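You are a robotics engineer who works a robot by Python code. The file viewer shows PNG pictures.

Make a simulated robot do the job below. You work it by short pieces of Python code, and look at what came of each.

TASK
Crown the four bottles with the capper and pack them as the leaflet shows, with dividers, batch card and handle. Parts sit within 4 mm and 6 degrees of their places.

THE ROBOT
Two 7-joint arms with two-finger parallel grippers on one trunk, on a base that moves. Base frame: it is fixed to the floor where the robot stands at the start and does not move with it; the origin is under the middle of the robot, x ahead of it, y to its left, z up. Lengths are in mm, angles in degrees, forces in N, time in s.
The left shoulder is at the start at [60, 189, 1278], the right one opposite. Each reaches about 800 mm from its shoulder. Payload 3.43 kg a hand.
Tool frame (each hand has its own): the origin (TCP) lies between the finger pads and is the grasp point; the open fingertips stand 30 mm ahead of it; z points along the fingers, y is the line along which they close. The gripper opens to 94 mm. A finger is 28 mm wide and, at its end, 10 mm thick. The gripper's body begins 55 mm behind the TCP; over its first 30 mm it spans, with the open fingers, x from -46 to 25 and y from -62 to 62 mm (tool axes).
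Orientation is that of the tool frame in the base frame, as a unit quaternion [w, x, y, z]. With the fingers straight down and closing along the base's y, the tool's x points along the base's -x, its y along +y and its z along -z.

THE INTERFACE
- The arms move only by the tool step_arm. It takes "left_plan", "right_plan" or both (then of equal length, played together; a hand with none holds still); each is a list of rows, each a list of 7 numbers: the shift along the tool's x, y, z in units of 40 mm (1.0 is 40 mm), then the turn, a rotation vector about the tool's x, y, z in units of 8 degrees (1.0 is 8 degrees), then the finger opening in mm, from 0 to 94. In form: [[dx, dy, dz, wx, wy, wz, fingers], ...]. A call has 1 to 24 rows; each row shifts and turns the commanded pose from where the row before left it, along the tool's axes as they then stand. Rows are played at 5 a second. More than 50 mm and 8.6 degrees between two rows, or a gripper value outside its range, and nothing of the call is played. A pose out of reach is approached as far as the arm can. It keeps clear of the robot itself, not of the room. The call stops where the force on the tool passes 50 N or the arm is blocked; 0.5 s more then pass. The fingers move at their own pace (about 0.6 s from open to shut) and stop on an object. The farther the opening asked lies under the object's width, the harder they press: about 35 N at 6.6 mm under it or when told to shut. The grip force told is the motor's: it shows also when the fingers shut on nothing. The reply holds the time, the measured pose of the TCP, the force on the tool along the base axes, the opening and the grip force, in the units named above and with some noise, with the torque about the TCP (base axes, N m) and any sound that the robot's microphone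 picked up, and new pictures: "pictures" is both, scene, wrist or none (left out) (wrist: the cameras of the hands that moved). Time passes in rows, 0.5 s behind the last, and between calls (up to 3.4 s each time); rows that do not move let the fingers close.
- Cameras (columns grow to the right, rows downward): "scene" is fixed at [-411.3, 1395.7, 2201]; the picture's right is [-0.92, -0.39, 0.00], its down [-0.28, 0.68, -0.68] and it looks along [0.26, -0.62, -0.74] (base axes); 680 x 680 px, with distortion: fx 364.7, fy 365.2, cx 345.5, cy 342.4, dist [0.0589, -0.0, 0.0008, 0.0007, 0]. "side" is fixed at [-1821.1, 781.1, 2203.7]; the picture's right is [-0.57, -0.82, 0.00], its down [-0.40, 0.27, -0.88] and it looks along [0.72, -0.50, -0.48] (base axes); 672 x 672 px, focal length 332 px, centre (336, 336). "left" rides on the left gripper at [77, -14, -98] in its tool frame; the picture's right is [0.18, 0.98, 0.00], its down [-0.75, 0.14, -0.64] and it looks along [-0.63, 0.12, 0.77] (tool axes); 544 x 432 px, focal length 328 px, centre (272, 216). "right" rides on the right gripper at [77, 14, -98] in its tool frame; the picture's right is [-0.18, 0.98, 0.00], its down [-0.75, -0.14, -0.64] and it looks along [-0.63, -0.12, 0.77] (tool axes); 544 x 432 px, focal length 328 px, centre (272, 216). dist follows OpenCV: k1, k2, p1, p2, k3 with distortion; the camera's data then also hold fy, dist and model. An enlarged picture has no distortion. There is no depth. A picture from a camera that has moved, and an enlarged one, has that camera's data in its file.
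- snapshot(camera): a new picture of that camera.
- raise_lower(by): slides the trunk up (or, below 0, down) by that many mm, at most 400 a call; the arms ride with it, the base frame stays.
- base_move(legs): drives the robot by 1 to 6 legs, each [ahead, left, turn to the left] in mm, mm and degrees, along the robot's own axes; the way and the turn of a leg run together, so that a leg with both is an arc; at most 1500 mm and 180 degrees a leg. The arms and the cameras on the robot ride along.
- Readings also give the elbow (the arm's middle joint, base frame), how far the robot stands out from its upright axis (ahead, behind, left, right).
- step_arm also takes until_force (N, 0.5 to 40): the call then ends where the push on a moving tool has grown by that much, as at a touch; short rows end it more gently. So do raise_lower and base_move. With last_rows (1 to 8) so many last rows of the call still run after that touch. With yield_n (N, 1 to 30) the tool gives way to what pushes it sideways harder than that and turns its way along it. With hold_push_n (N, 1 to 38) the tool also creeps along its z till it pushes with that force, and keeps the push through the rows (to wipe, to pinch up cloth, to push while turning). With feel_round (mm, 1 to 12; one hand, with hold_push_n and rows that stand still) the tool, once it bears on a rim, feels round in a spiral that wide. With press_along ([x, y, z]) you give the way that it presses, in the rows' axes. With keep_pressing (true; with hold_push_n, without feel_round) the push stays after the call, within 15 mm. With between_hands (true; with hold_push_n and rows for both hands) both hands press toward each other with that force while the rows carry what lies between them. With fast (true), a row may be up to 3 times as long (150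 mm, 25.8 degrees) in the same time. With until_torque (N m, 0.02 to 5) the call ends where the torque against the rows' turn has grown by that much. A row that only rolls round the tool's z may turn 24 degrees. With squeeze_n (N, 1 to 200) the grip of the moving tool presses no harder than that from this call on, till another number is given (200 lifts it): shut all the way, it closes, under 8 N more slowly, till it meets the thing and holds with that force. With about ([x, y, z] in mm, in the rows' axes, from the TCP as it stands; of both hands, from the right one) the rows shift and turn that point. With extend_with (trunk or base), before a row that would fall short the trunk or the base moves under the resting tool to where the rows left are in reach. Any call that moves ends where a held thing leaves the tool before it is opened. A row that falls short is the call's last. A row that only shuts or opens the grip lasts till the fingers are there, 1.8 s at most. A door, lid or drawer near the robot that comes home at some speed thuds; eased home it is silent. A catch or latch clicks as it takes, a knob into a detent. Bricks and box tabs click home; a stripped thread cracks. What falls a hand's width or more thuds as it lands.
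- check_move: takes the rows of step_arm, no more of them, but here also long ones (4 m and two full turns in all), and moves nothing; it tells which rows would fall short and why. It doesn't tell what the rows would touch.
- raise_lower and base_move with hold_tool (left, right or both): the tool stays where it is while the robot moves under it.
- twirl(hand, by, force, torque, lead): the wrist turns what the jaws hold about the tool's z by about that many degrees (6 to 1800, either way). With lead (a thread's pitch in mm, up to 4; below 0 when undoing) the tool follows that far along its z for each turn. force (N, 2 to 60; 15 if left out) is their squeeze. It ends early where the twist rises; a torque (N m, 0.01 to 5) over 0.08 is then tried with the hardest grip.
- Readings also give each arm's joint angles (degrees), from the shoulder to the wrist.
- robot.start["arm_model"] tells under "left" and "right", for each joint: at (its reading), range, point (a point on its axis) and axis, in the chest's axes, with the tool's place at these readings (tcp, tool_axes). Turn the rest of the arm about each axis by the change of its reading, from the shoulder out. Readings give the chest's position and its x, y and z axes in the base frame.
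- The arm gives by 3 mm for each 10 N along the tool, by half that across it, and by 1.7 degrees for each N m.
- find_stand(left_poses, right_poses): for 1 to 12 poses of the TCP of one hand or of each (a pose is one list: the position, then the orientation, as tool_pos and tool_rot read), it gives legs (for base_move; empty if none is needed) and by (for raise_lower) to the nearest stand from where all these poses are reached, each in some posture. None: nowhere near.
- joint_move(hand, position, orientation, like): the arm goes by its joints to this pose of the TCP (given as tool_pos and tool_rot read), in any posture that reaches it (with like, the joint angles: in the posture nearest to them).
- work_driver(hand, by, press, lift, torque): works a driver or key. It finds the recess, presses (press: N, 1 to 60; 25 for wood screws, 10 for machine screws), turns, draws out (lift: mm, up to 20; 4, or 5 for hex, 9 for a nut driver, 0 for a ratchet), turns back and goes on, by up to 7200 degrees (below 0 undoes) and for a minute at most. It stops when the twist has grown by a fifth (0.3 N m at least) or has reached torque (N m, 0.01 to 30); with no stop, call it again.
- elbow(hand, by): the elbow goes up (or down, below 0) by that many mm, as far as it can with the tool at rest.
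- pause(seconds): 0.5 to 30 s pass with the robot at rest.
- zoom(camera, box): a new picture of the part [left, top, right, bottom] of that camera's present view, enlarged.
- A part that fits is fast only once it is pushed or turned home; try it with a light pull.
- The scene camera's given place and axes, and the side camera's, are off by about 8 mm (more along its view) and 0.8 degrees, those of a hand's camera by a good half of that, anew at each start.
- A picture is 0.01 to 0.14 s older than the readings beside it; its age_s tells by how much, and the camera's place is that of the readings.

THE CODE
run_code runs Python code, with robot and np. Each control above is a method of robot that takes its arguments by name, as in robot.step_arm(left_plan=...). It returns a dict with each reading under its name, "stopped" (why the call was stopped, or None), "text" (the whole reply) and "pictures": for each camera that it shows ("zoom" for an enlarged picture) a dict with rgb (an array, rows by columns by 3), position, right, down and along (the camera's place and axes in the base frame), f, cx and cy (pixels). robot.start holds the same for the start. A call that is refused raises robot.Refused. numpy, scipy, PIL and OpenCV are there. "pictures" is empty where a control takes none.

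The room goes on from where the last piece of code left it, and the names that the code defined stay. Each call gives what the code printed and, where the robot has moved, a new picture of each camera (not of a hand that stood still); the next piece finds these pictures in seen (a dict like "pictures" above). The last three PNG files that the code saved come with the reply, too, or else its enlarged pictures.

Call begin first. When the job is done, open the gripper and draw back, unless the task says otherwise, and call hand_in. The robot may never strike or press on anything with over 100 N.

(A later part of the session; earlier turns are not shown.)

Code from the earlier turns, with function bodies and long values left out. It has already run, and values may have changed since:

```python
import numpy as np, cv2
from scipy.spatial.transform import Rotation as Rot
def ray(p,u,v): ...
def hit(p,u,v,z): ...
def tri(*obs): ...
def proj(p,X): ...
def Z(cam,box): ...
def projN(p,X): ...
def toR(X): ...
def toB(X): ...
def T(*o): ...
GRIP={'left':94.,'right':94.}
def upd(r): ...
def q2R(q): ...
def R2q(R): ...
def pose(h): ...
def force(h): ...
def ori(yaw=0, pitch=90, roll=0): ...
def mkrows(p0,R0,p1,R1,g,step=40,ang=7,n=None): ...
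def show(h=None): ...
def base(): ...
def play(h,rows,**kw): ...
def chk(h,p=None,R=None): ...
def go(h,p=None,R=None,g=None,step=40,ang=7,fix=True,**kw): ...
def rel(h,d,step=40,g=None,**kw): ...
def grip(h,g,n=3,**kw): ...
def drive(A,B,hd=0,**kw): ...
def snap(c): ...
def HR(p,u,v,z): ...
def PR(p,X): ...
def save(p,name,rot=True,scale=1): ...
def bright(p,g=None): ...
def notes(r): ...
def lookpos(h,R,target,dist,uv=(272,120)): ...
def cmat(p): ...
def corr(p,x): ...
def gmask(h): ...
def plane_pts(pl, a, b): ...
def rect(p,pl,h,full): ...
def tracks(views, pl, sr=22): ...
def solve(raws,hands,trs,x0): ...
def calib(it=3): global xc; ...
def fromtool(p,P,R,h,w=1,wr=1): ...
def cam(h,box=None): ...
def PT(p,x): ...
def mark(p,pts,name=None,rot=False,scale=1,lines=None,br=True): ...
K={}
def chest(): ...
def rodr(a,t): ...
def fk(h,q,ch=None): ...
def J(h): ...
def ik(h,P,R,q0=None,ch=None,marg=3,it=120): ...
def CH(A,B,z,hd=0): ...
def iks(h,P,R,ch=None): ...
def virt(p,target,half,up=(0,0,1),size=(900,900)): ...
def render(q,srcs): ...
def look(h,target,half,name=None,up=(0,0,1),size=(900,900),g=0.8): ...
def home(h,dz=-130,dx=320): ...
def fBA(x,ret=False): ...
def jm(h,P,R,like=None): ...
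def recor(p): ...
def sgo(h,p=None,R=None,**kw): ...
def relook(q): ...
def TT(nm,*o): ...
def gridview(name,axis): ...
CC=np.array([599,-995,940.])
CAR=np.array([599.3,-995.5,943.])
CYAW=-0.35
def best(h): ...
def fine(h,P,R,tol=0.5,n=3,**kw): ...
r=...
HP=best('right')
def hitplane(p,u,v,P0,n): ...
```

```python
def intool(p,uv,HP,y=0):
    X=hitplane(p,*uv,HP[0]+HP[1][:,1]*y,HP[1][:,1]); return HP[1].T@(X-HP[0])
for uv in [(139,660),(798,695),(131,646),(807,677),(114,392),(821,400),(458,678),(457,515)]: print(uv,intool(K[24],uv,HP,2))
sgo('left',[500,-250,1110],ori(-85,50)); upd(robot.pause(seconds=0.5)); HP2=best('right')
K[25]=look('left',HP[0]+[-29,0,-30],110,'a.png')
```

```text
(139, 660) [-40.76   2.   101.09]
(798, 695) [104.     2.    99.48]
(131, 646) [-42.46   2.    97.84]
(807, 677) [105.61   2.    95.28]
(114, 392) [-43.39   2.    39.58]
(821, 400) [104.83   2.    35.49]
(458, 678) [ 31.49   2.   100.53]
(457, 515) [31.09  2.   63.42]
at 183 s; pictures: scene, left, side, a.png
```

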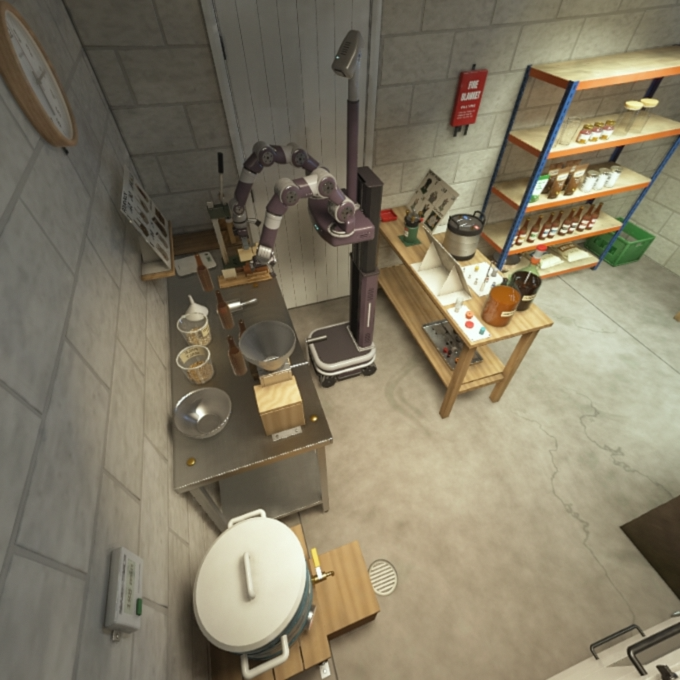

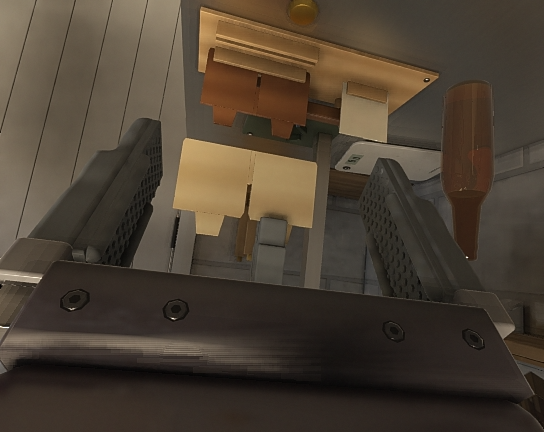

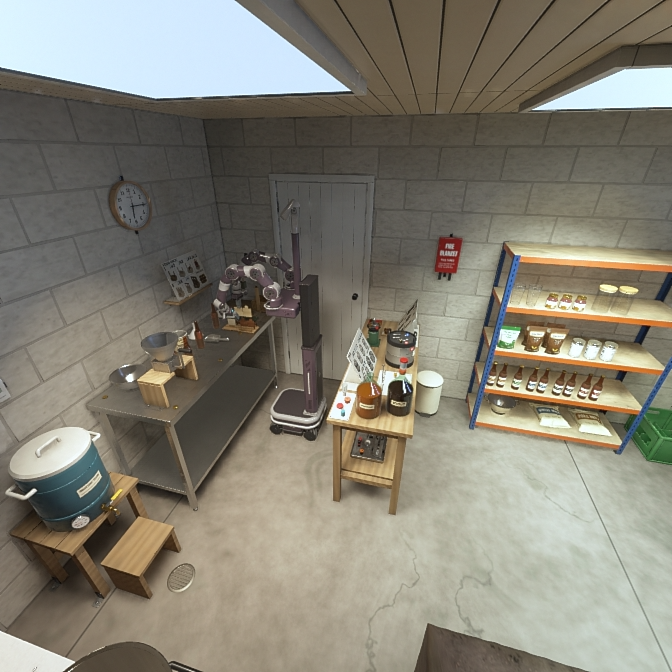

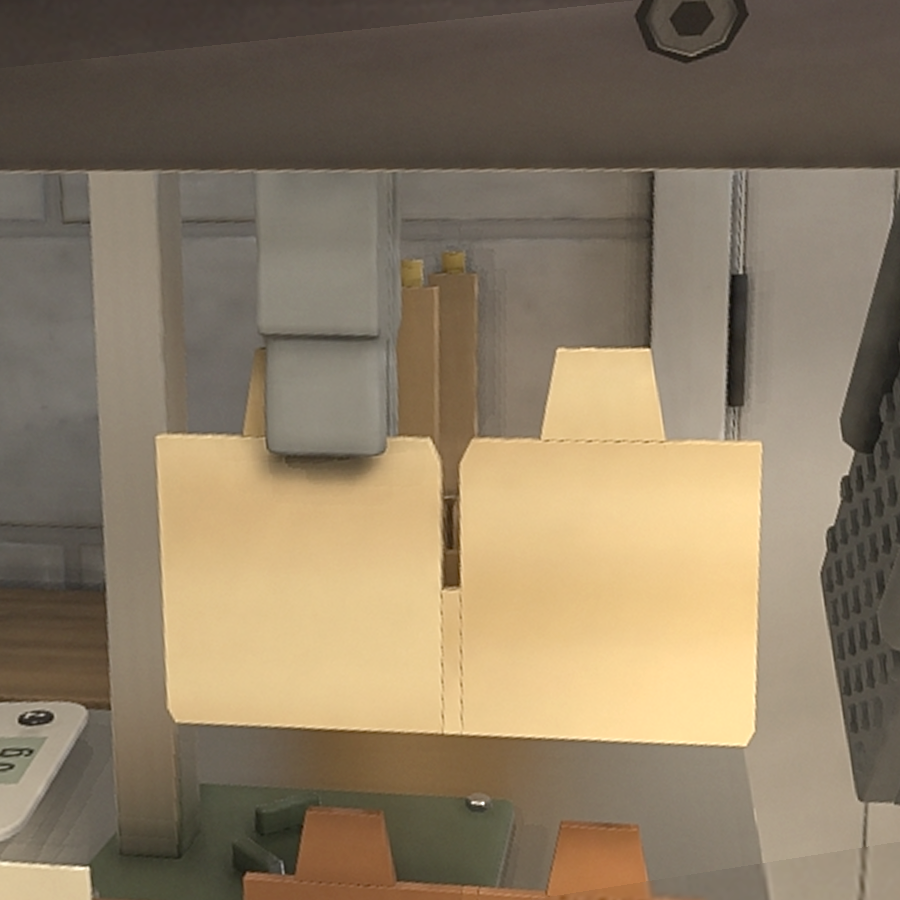

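```python
for uv in [(174,722),(748,746),(167,710),(755,733),(155,435),(763,442),(452,734),(451,589)]: print(uv,intool(K[25],uv,HP2,2))
home('left')
sgo('right',[450,-500,1240],ori(-45,90)); sgo('right',[370,-570,1250],ori(-90,90))
drive(50,-690,0)
def toolfor(X,Ro,off,Rrel):
    R=Ro@Rrel.T; return np.array(X,float)-R@np.array(off,float),R
D1=([31.5,0,100.4],Rot.from_euler('y',0.7,degrees=True).as_matrix())
Ro=ori(-90+CYAW,90)
P,R=toolfor([CAR[0],CAR[1],1150],Ro,*D1); print(P)
sgo('right',[400,-960,1250],R); sgo('right',P,R); show('right')
K[26]=look('right',[599,-995,1050],110,'a.png',up=(1,0,0))
```

```text
(174, 722) [-42.36   2.   102.67]
(748, 746) [103.     2.   100.46]
(167, 710) [-44.15   2.    99.53]
(755, 733) [104.54   2.    97.05]
(155, 435) [-45.11   2.    27.74]
(763, 442) [103.68   2.    25.52]
(452, 734) [ 30.2    2.   101.67]
(451, 589) [29.81  2.   64.21]
base [  47.16 -695.76] -0.7000000000000028 chest z 1373.6 trunk [-947.0, 43.0] t 193.6
[  599.12 -1025.77  1250.78]
Traceback (most recent call last):
  File "code39", line 11, in <module>
    sgo('right',[400,-960,1250],R); sgo('right',P,R); show('right')
                                    ~~~^^^^^^^^^^^^^
  File "code26", line 4, in sgo
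    if 'every row' not in t: raise RuntimeError(t)
                             ^^^^^^^^^^^^^^^^^^^^^
RuntimeError: right hand would fall short: row 8 (row 8: joint 6 at its end (1 is at the shoulder); short by 25.0 mm and 0.0 degrees; no clear posture reaches the last pose from here; it does with the base 100.0 mm ahead and 0.0 to the left; it does with the tool turned by [15.0, -1.0, 0.0] degrees about the base axes; with extend_with the robot looks for a place from which the rows are in reach)
at 196 s; pictures: scene, right, left, side
```

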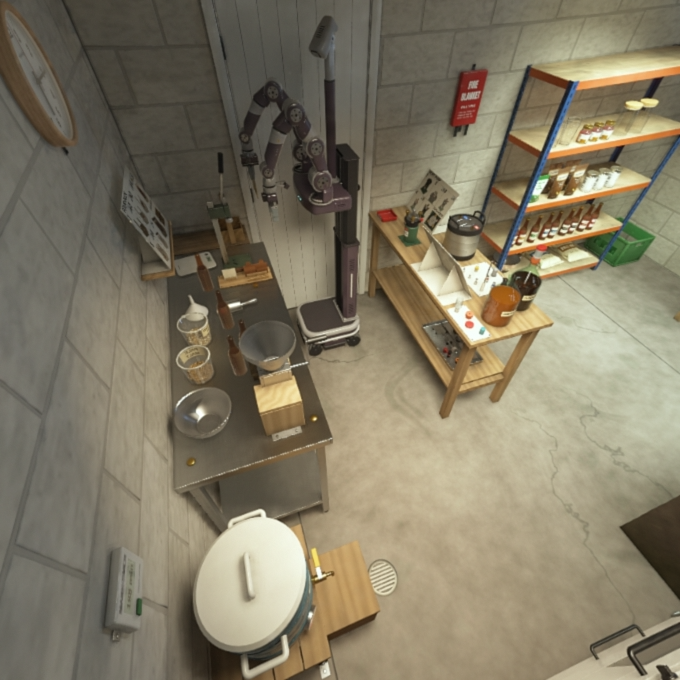

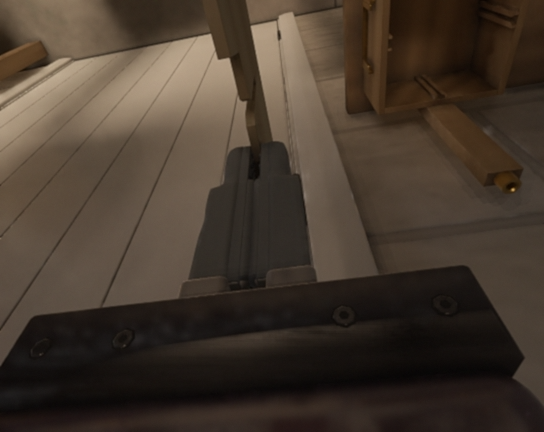

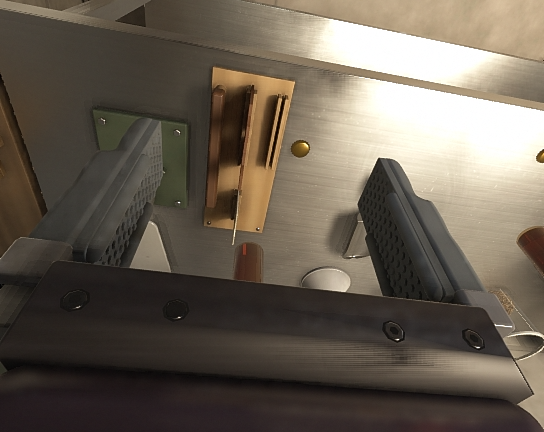

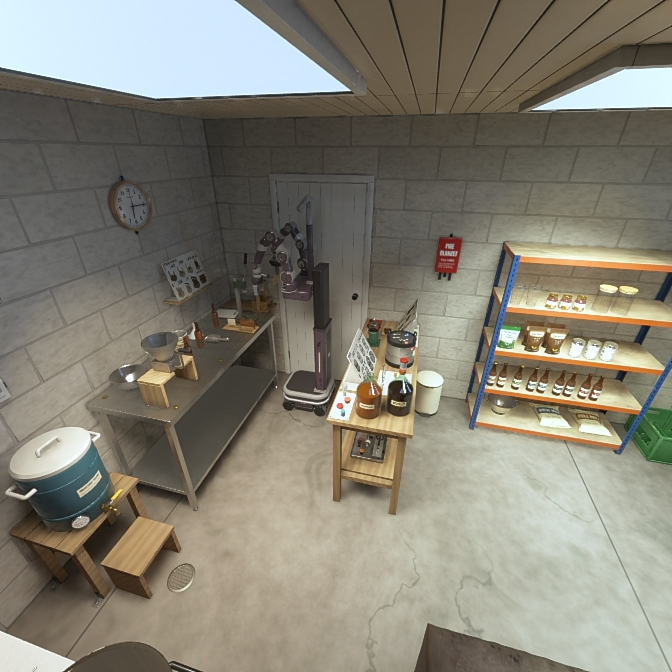

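```python
drive(110,-700,0)
D1=([30.8,0,101],Rot.from_euler('y',0.75,degrees=True).as_matrix())
P,R=toolfor([CAR[0],CAR[1],1125],Ro,*D1); print(P)
sgo('right',P,R); show('right')
K[26]=look('right',[599,-995,1050],110,'a.png',up=(1,0,0))
```

```text
base [ 109.47 -697.1 ] -0.10000000000000142 chest z 1374.4 trunk [-947.0, 43.0] t 197.7
[  599.12 -1024.97  1226.39]
right p [  599.  -1027.3  1226.6] z [-0.   -0.01 -1.  ] y [ 1.   -0.01 -0.  ] F [ 0.6  0.3 -0.5] w 3.1 gf 35.3 J [18, 33, 15, 85, -1, 47, 73]
at 200 s; pictures: scene, right, left, side, a.png
```

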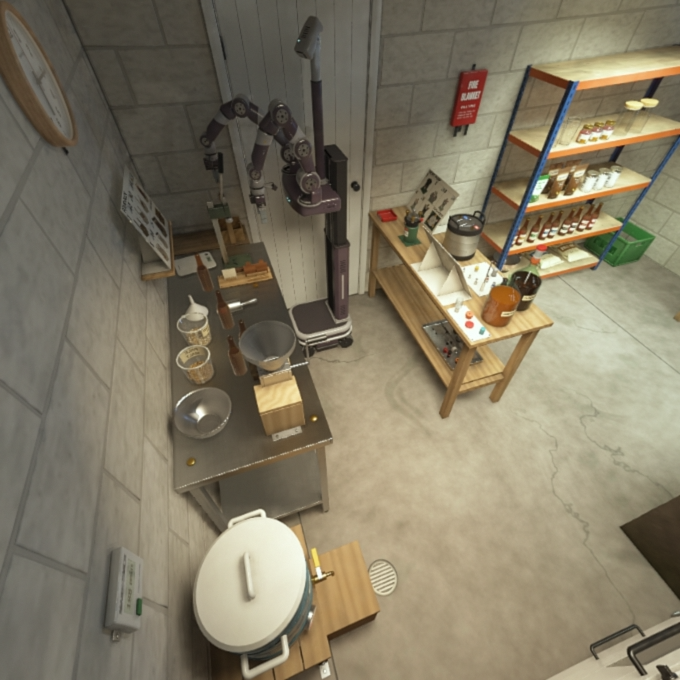

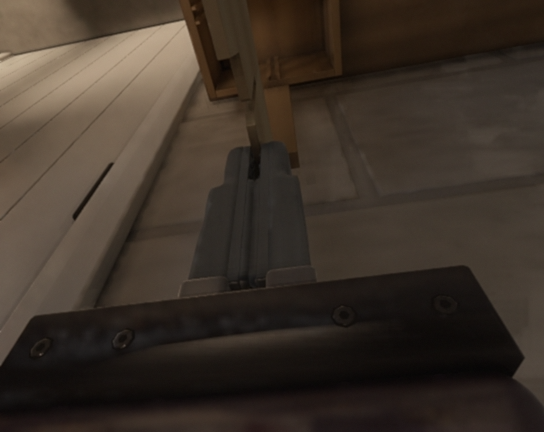

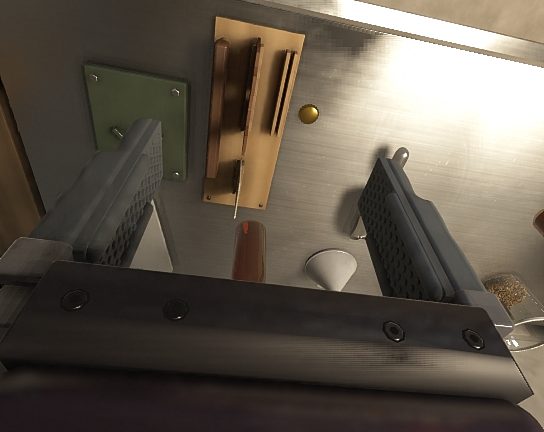

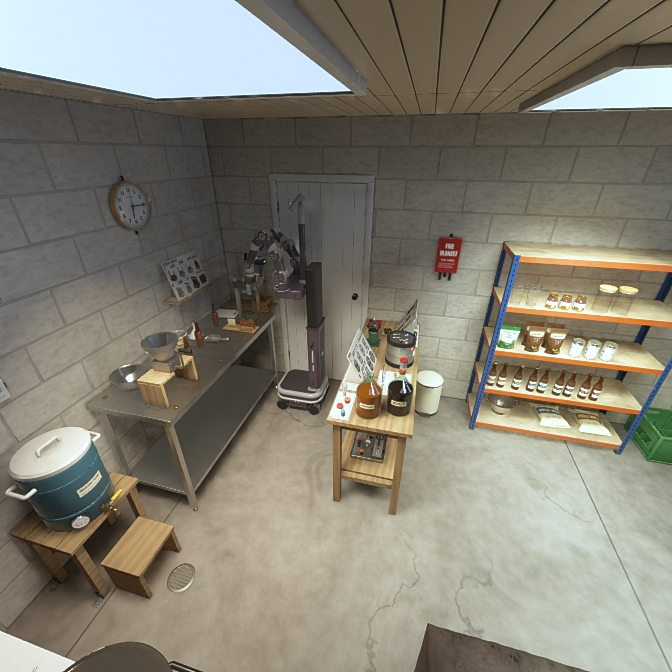

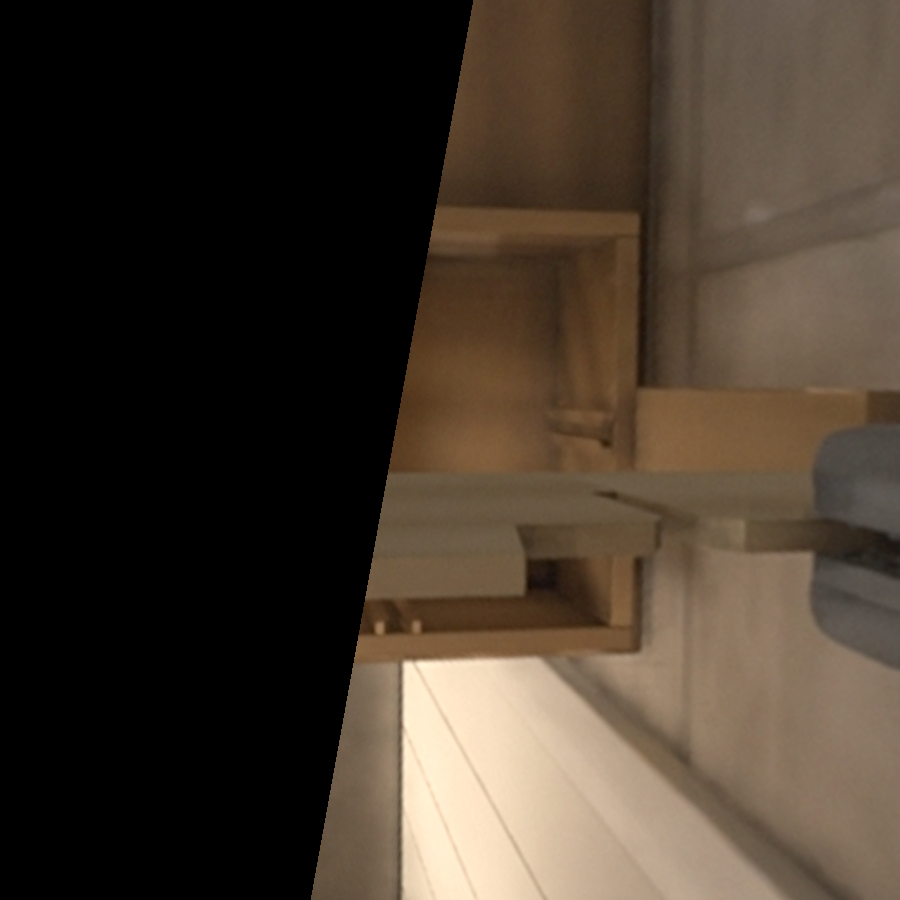

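```python
P,R=toolfor([CAR[0],CAR[1],953],Ro,*D1)
r=sgo('right',P,R,step=20,until_force=4); fine('right',P,R,n=1); show('right')
sgo('left',[390,-760,1080],ori(-48,72)); show('left')
K[27]=look('left',[599,-995,965],115,'a.png')
```

```text
fine err [1.3 0.3 0.4] 0.04
right p [  598.3 -1025.2  1053.3] z [ 0.01 -0.01 -1.  ] y [ 1.   -0.01  0.01] F [ 0.7 -0.3 -1. ] w 3.1 gf 35.8 J [17, 52, 22, 77, -2, 28, 74]
left p [ 388.5 -759.2 1078.4] z [ 0.21 -0.24 -0.95] y [ 0.74  0.67 -0.  ] F [ 0.1 -0.8 -1. ] w 94.1 gf 0.1 J [-49, -5, 86, 81, 33, 0, -32]
at 212 s; pictures: scene, right, left, side, a.png
```

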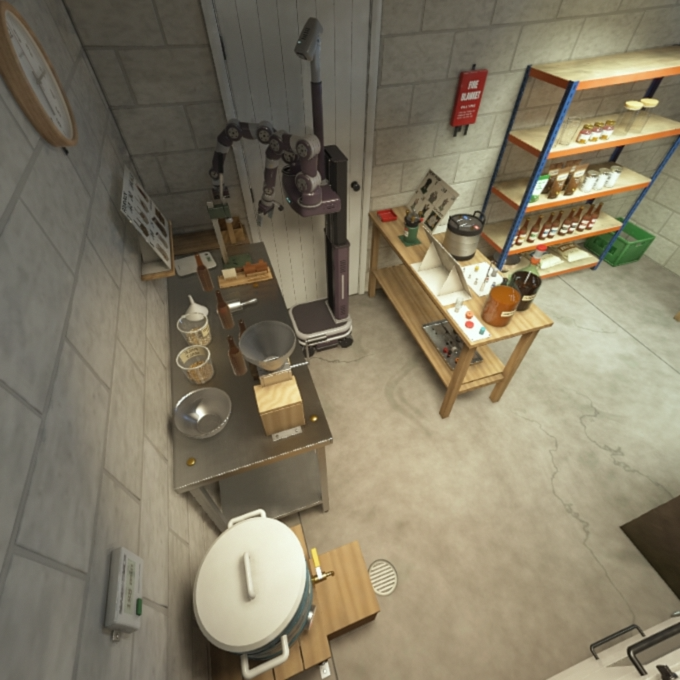

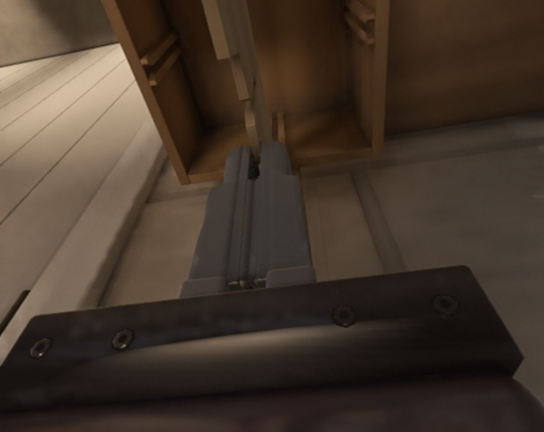

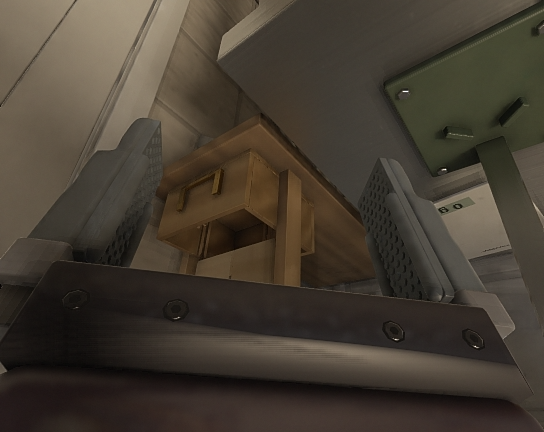

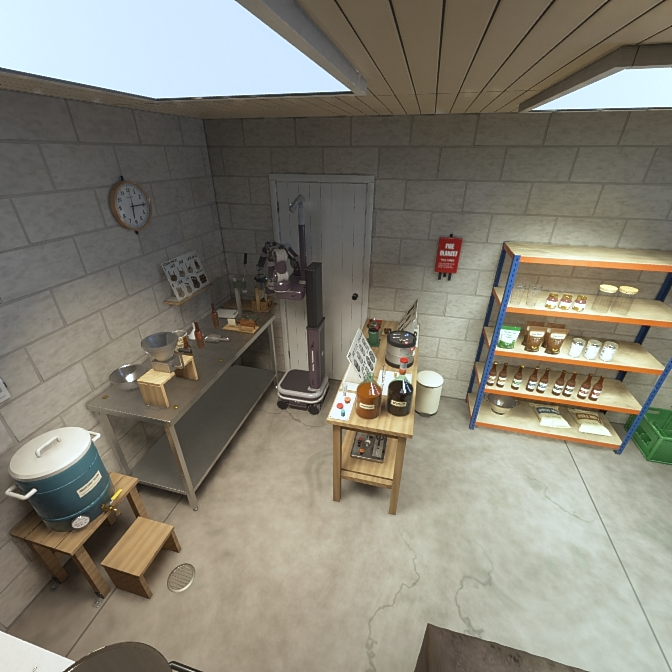

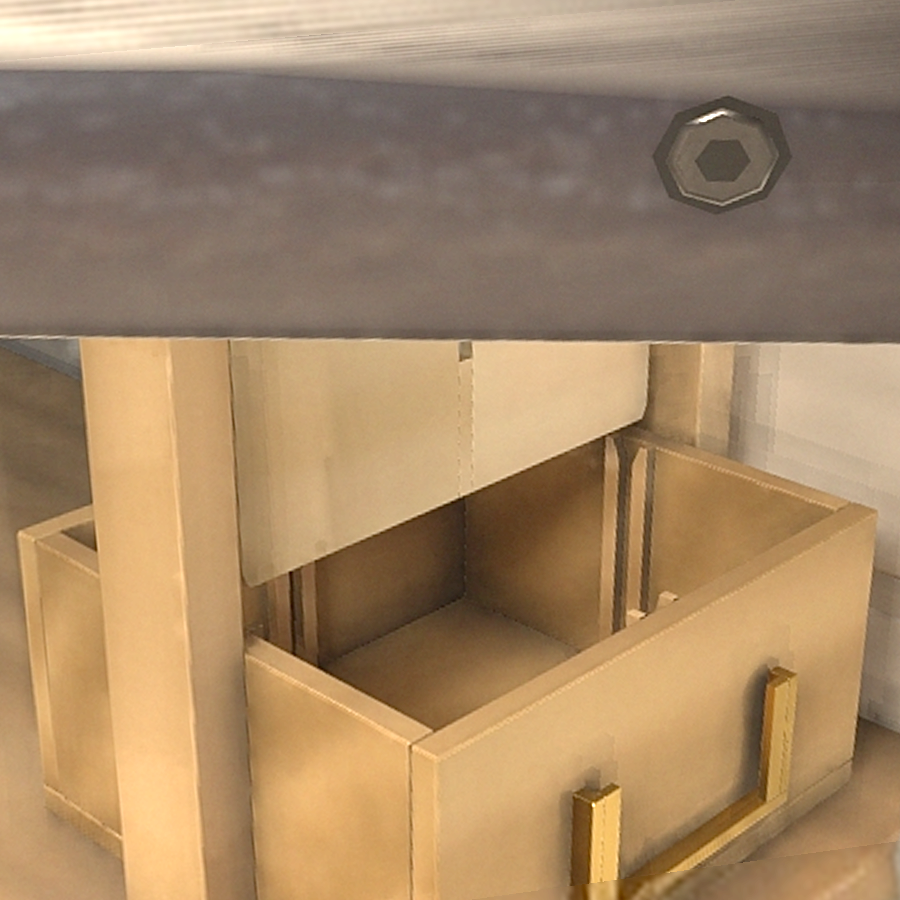

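```python
Rc=Rot.from_euler('z',CYAW,degrees=True).as_matrix()
def car(a,b,z): 
    X=CAR+Rc@np.array([a,b,0.]); X[2]=z; return X
q=K[27]
for nm,X,uv in [('NL',car(-75.5,83,943),(436,759)),('NR',car(-75.5,-83,943),(877,511)),('FL',car(75.5,83,943),(18,532)),('ribfar',car(6.2,-71.5,943),(611,441)),('ribnear',car(-6.2,-71.5,943),(642,450)),('divR',car(-2,-72.4,953),(641,418)),('divL',car(-2,72.4,953),(250,586)),('divM',car(-2,0,953),(466,496))]:
    print(nm,PR(q,X)-uv)
K[28]=look('left',car(0,-72,945),30,'a.png'); K[29]=look('right',car(0,-60,945),45,'b.png',up=(1,0,0))
mark(K[28],[PR(K[28],X) for X in [car(-2,-72.4,953),car(-2,-74.1,956),car(-6.2,-71.5,943),car(6.2,-71.5,943),car(0,-75.3,943)]],'a.png',br=False)
mark(K[29],[PR(K[29],X) for X in [car(2,b,953) for b in (0,-20,-40)]+[car(-6.2,-71.5,943),car(6.2,-71.5,943),car(0,-75.3,943),car(2.5,-71.5,900)]],'b.png',br=False);
```

```text
NL [-2.49  7.4 ]
NR [-2.85  3.9 ]
FL [-3.11  6.68]
ribfar [-3.9   1.77]
ribnear [-1.18  4.66]
divR [-8.34 -0.6 ]
divL [-10.96   2.16]
divM [-9.93 -1.99]
at 212 s; pictures: a.png, b.png
```

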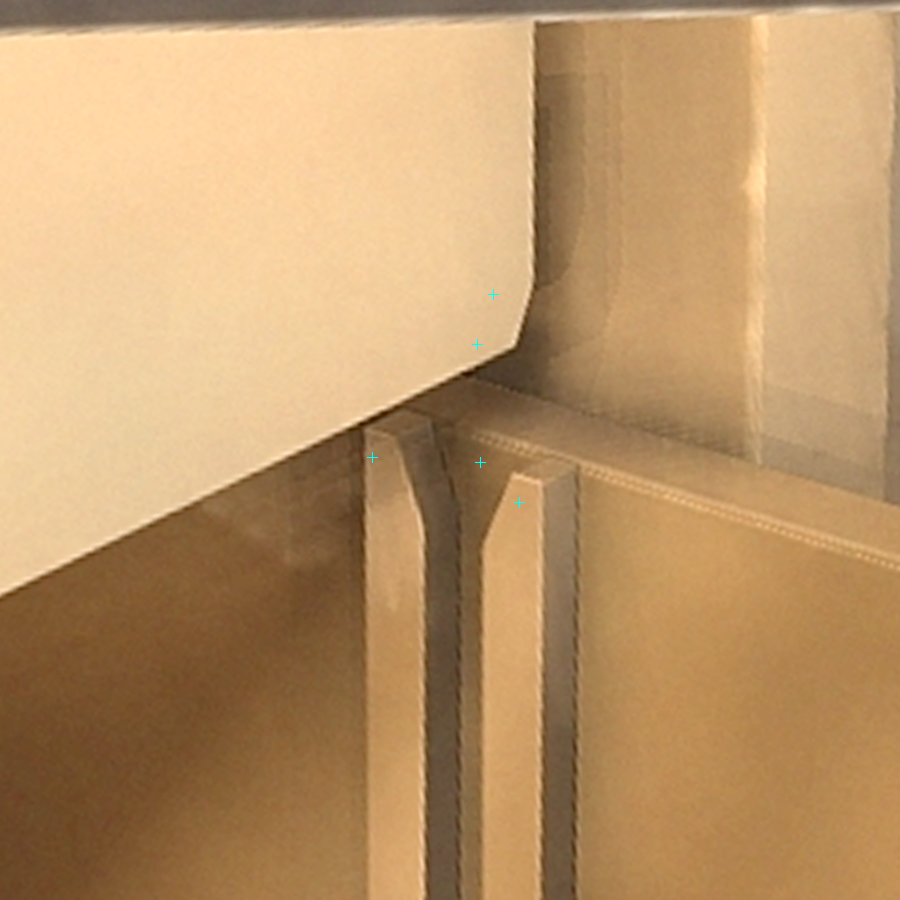

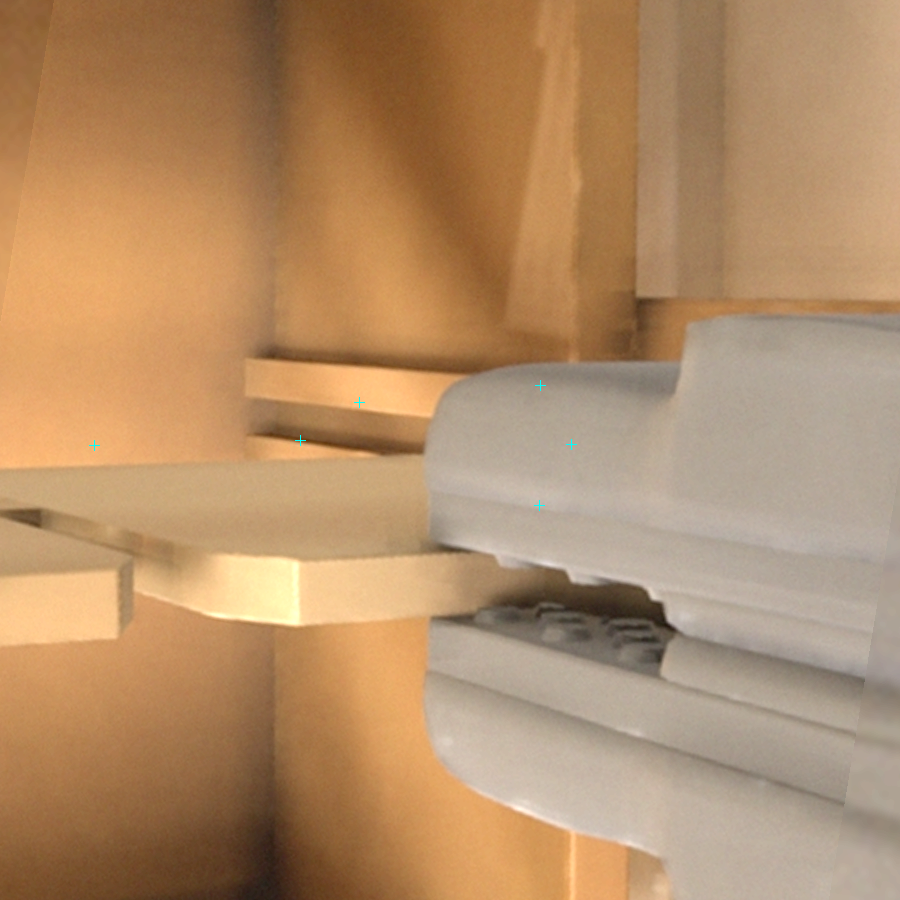

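```python
rel('right',[1.8,0,0]); 
K[29]=look('right',car(0,-60,945),45,'b.png',up=(1,0,0))
mark(K[29],[PR(K[29],X) for X in [car(2,b,953) for b in (0,-20,-40)]+[car(2.5,-71.5,900)]],'b.png',br=False);
r=rel('right',[0,0,-25],step=5,until_force=4); show('right')
K[28]=look('left',car(0,0,945),100,'a.png')
```

```text
right p [  601.2 -1024.5  1026.9] z [-0.   -0.01 -1.  ] y [ 1.   -0.01 -0.  ] F [-0.1  1.5  0.2] w 3.1 gf 35.0 J [17, 56, 22, 74, -2, 28, 75]
at 214 s; pictures: scene, right, side, b.png, a.png
```

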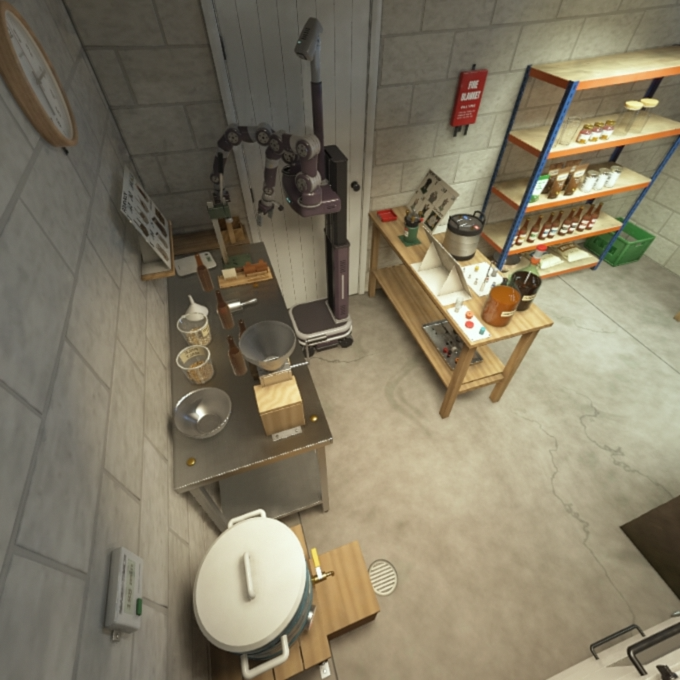

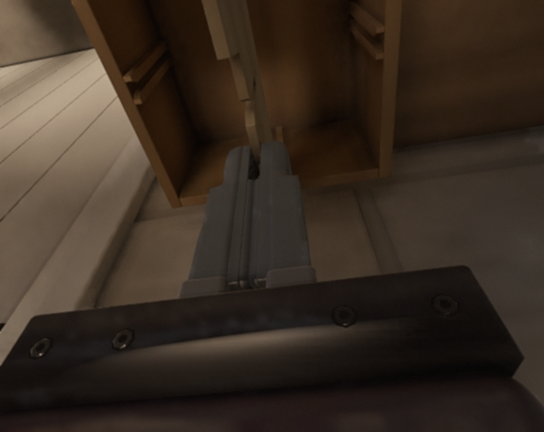

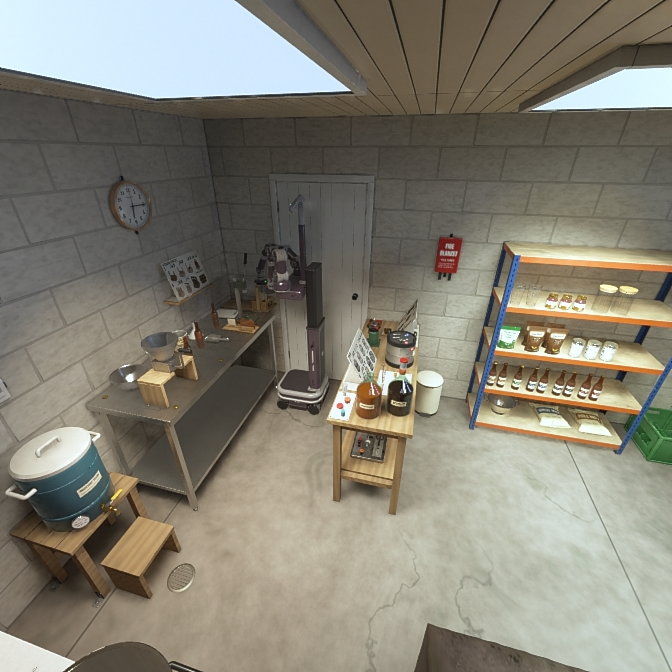

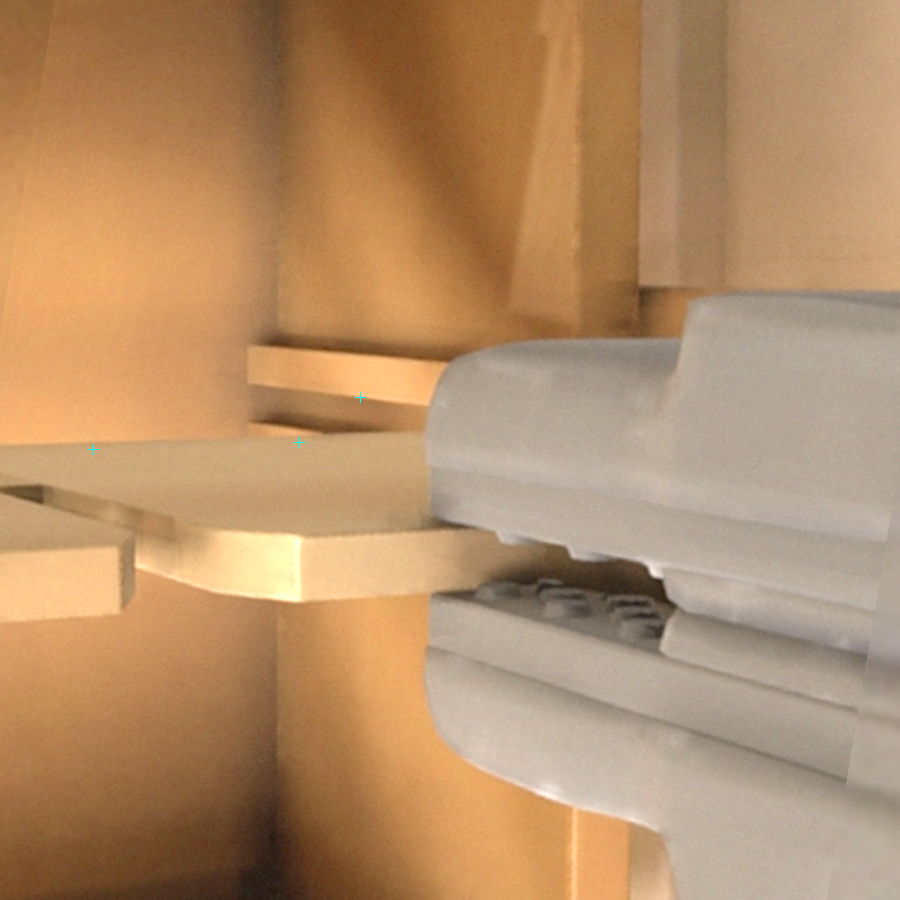

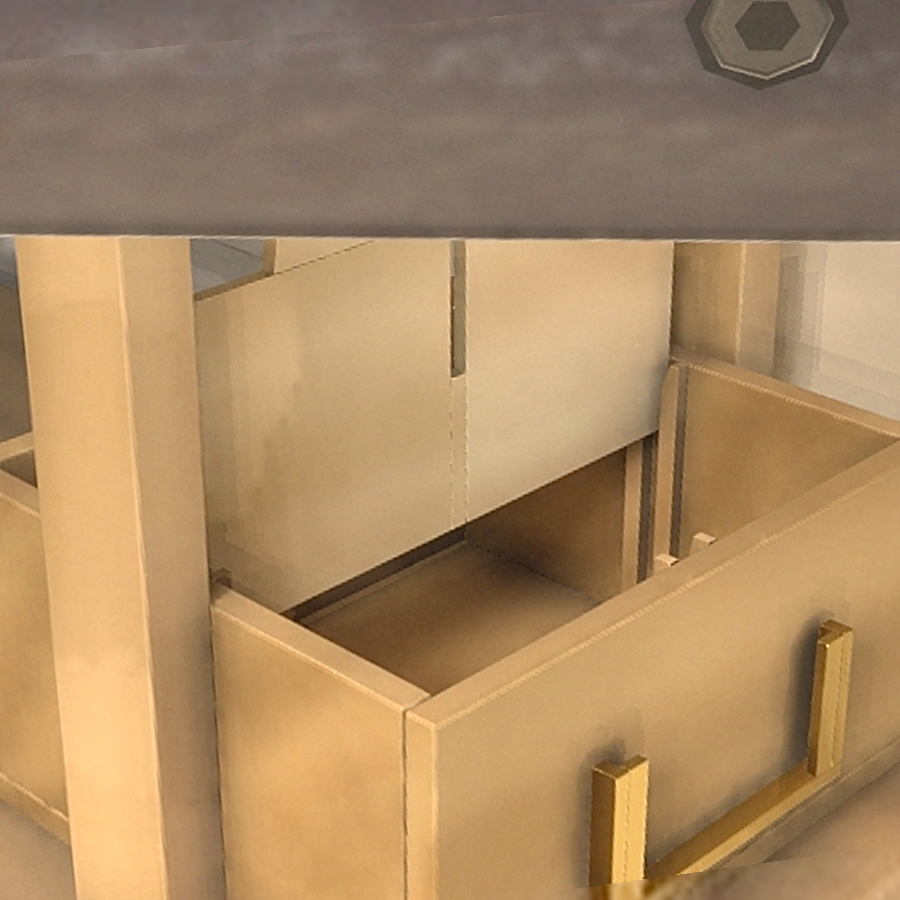

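```python
sgo('left',[390,-760,1090],ori(-48,55))
r=rel('right',[-0.5,0,-28],step=6,until_force=4); show('right')
K[28]=look('left',car(0,0,1040),130,'a.png')
if not r['stopped']:
    r=rel('right',[0,0,-36],step=4,until_force=4); show('right')
K[28]=look('left',car(0,0,1000),130,'b.png')
```

```text
right p [  600.3 -1027.2  1000.8] z [-0.   -0.02 -1.  ] y [ 1.   -0.01 -0.  ] F [-0.1  1.6 -0.8] w 3.1 gf 34.9 J [18, 62, 22, 69, -2, 26, 75]
  >> stopped in row 9 (right hand): the force on the tool changed by as much as was asked; the commanded pose now lies on the row's line, as far along as the tool got | stopped in row 9 (right hand): the force on the tool changed by as much as was asked; the commanded pose now lies on the row's line, as far along as the tool got
right p [  601.4 -1027.    970.8] z [-0.   -0.01 -1.  ] y [ 1.   -0.01 -0.  ] F [-1.1  0.2  1.3] w 3.1 gf 34.8 J [17, 68, 22, 65, -2, 25, 75]
at 220 s; pictures: scene, right, left, side, a.png, b.png
```

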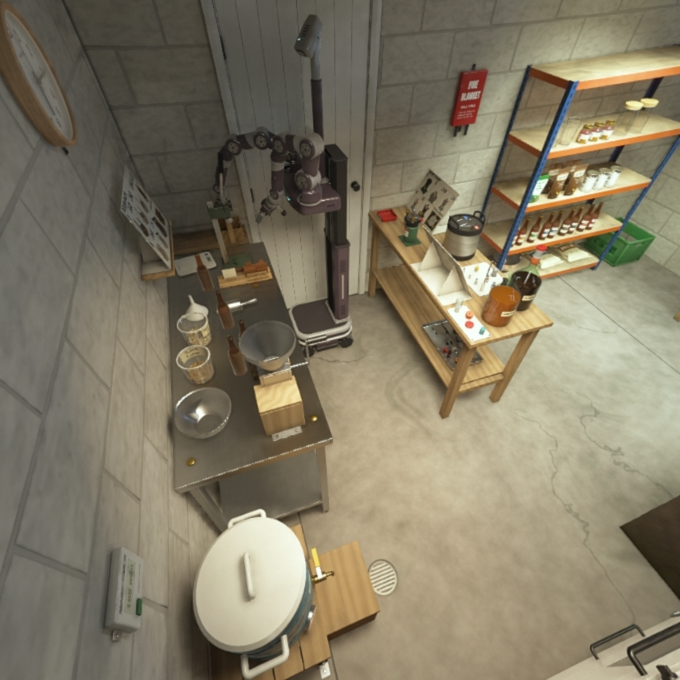

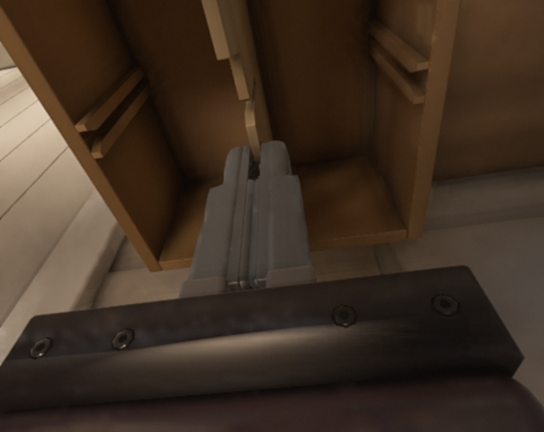

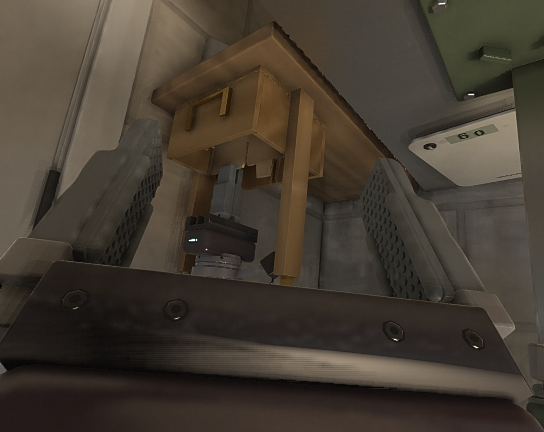

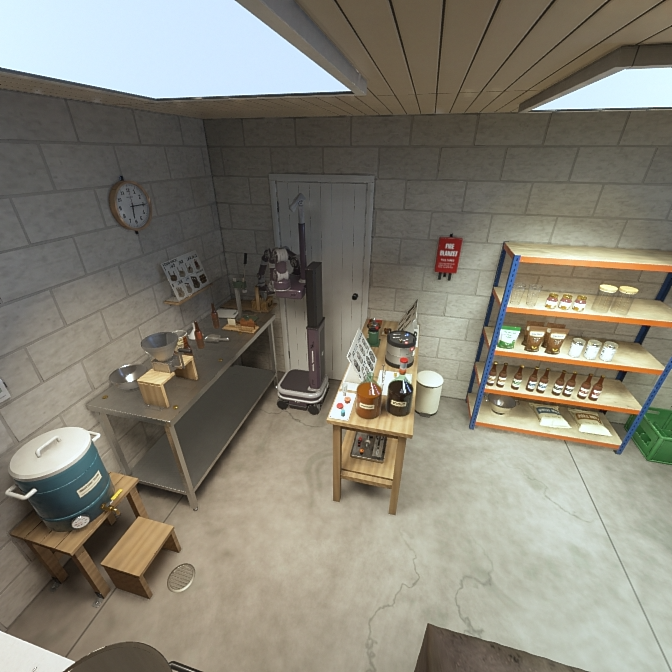

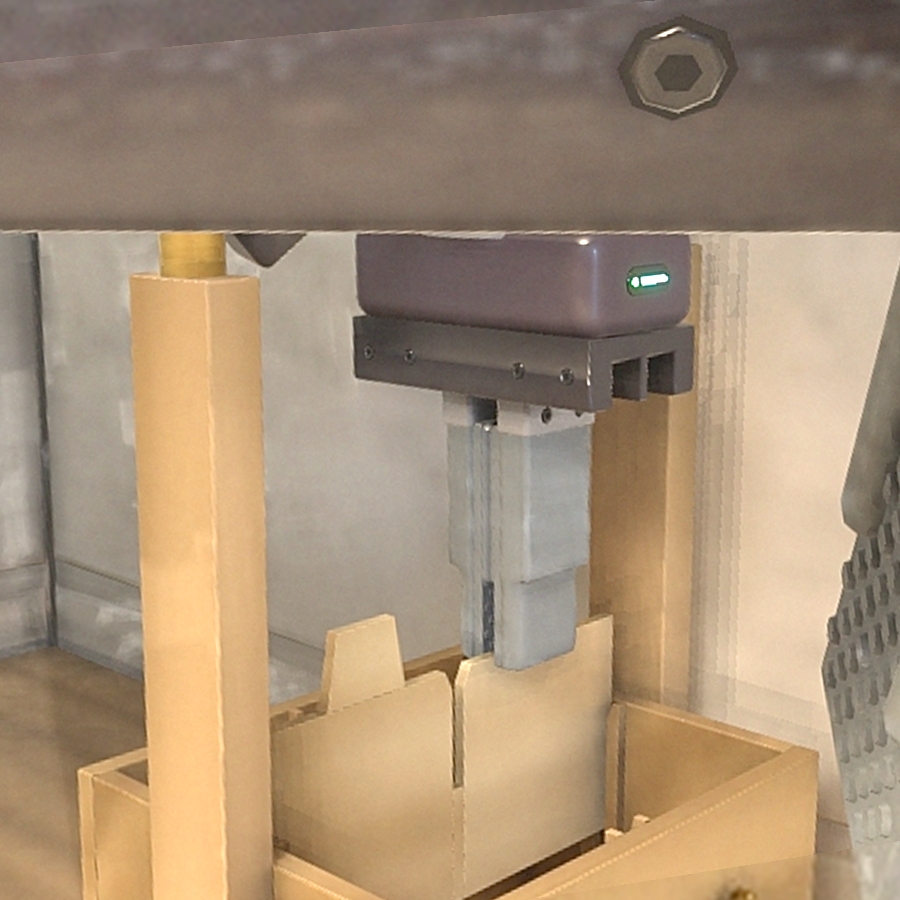

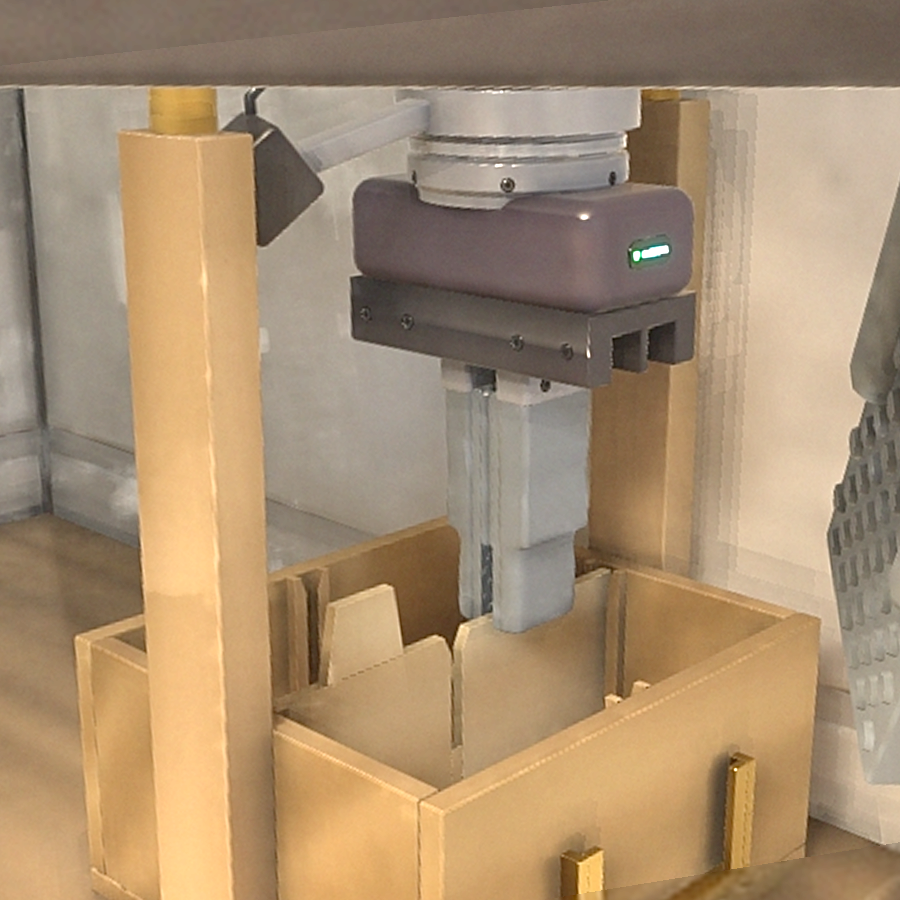

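```python
grip('right',24,4)
r=rel('right',[0,0,200],step=20,until_force=5); show('right')
home('left')
sgo('right',[520,-970,1190],ori(-5,90),g=94)
K[30]=look('right',CC,115,'a.png',up=(1,0,0))
def carlines(q):
    return [[PR(q,car(a,b,943.5)) for a,b in [(-75.5,83),(-75.5,-83),(75.5,-83),(75.5,83),(-75.5,83)]],[PR(q,car(0,b,943.5)) for b in (-74,74)],[PR(q,car(a,0,943.5)) for a in (-67,67)]]
mark(K[30],[],'a.png',lines=carlines(K[30]),br=False);
```

```text
right p [  600.8 -1026.2  1169.5] z [-0.   -0.01 -1.  ] y [ 1.   -0.01 -0.  ] F [ 0.3 -0.4  0.1] w 24.2 gf 0.1 J [17, 38, 19, 82, -1, 40, 74]
  >> None | left hand out of reach, approached as far as the arm can: row 7 (row 7: joint 4 at its end (1 is at the shoulder); short by 20.0 mm and 4.0 degrees)
at 235 s; pictures: scene, right, left, side, a.png
```

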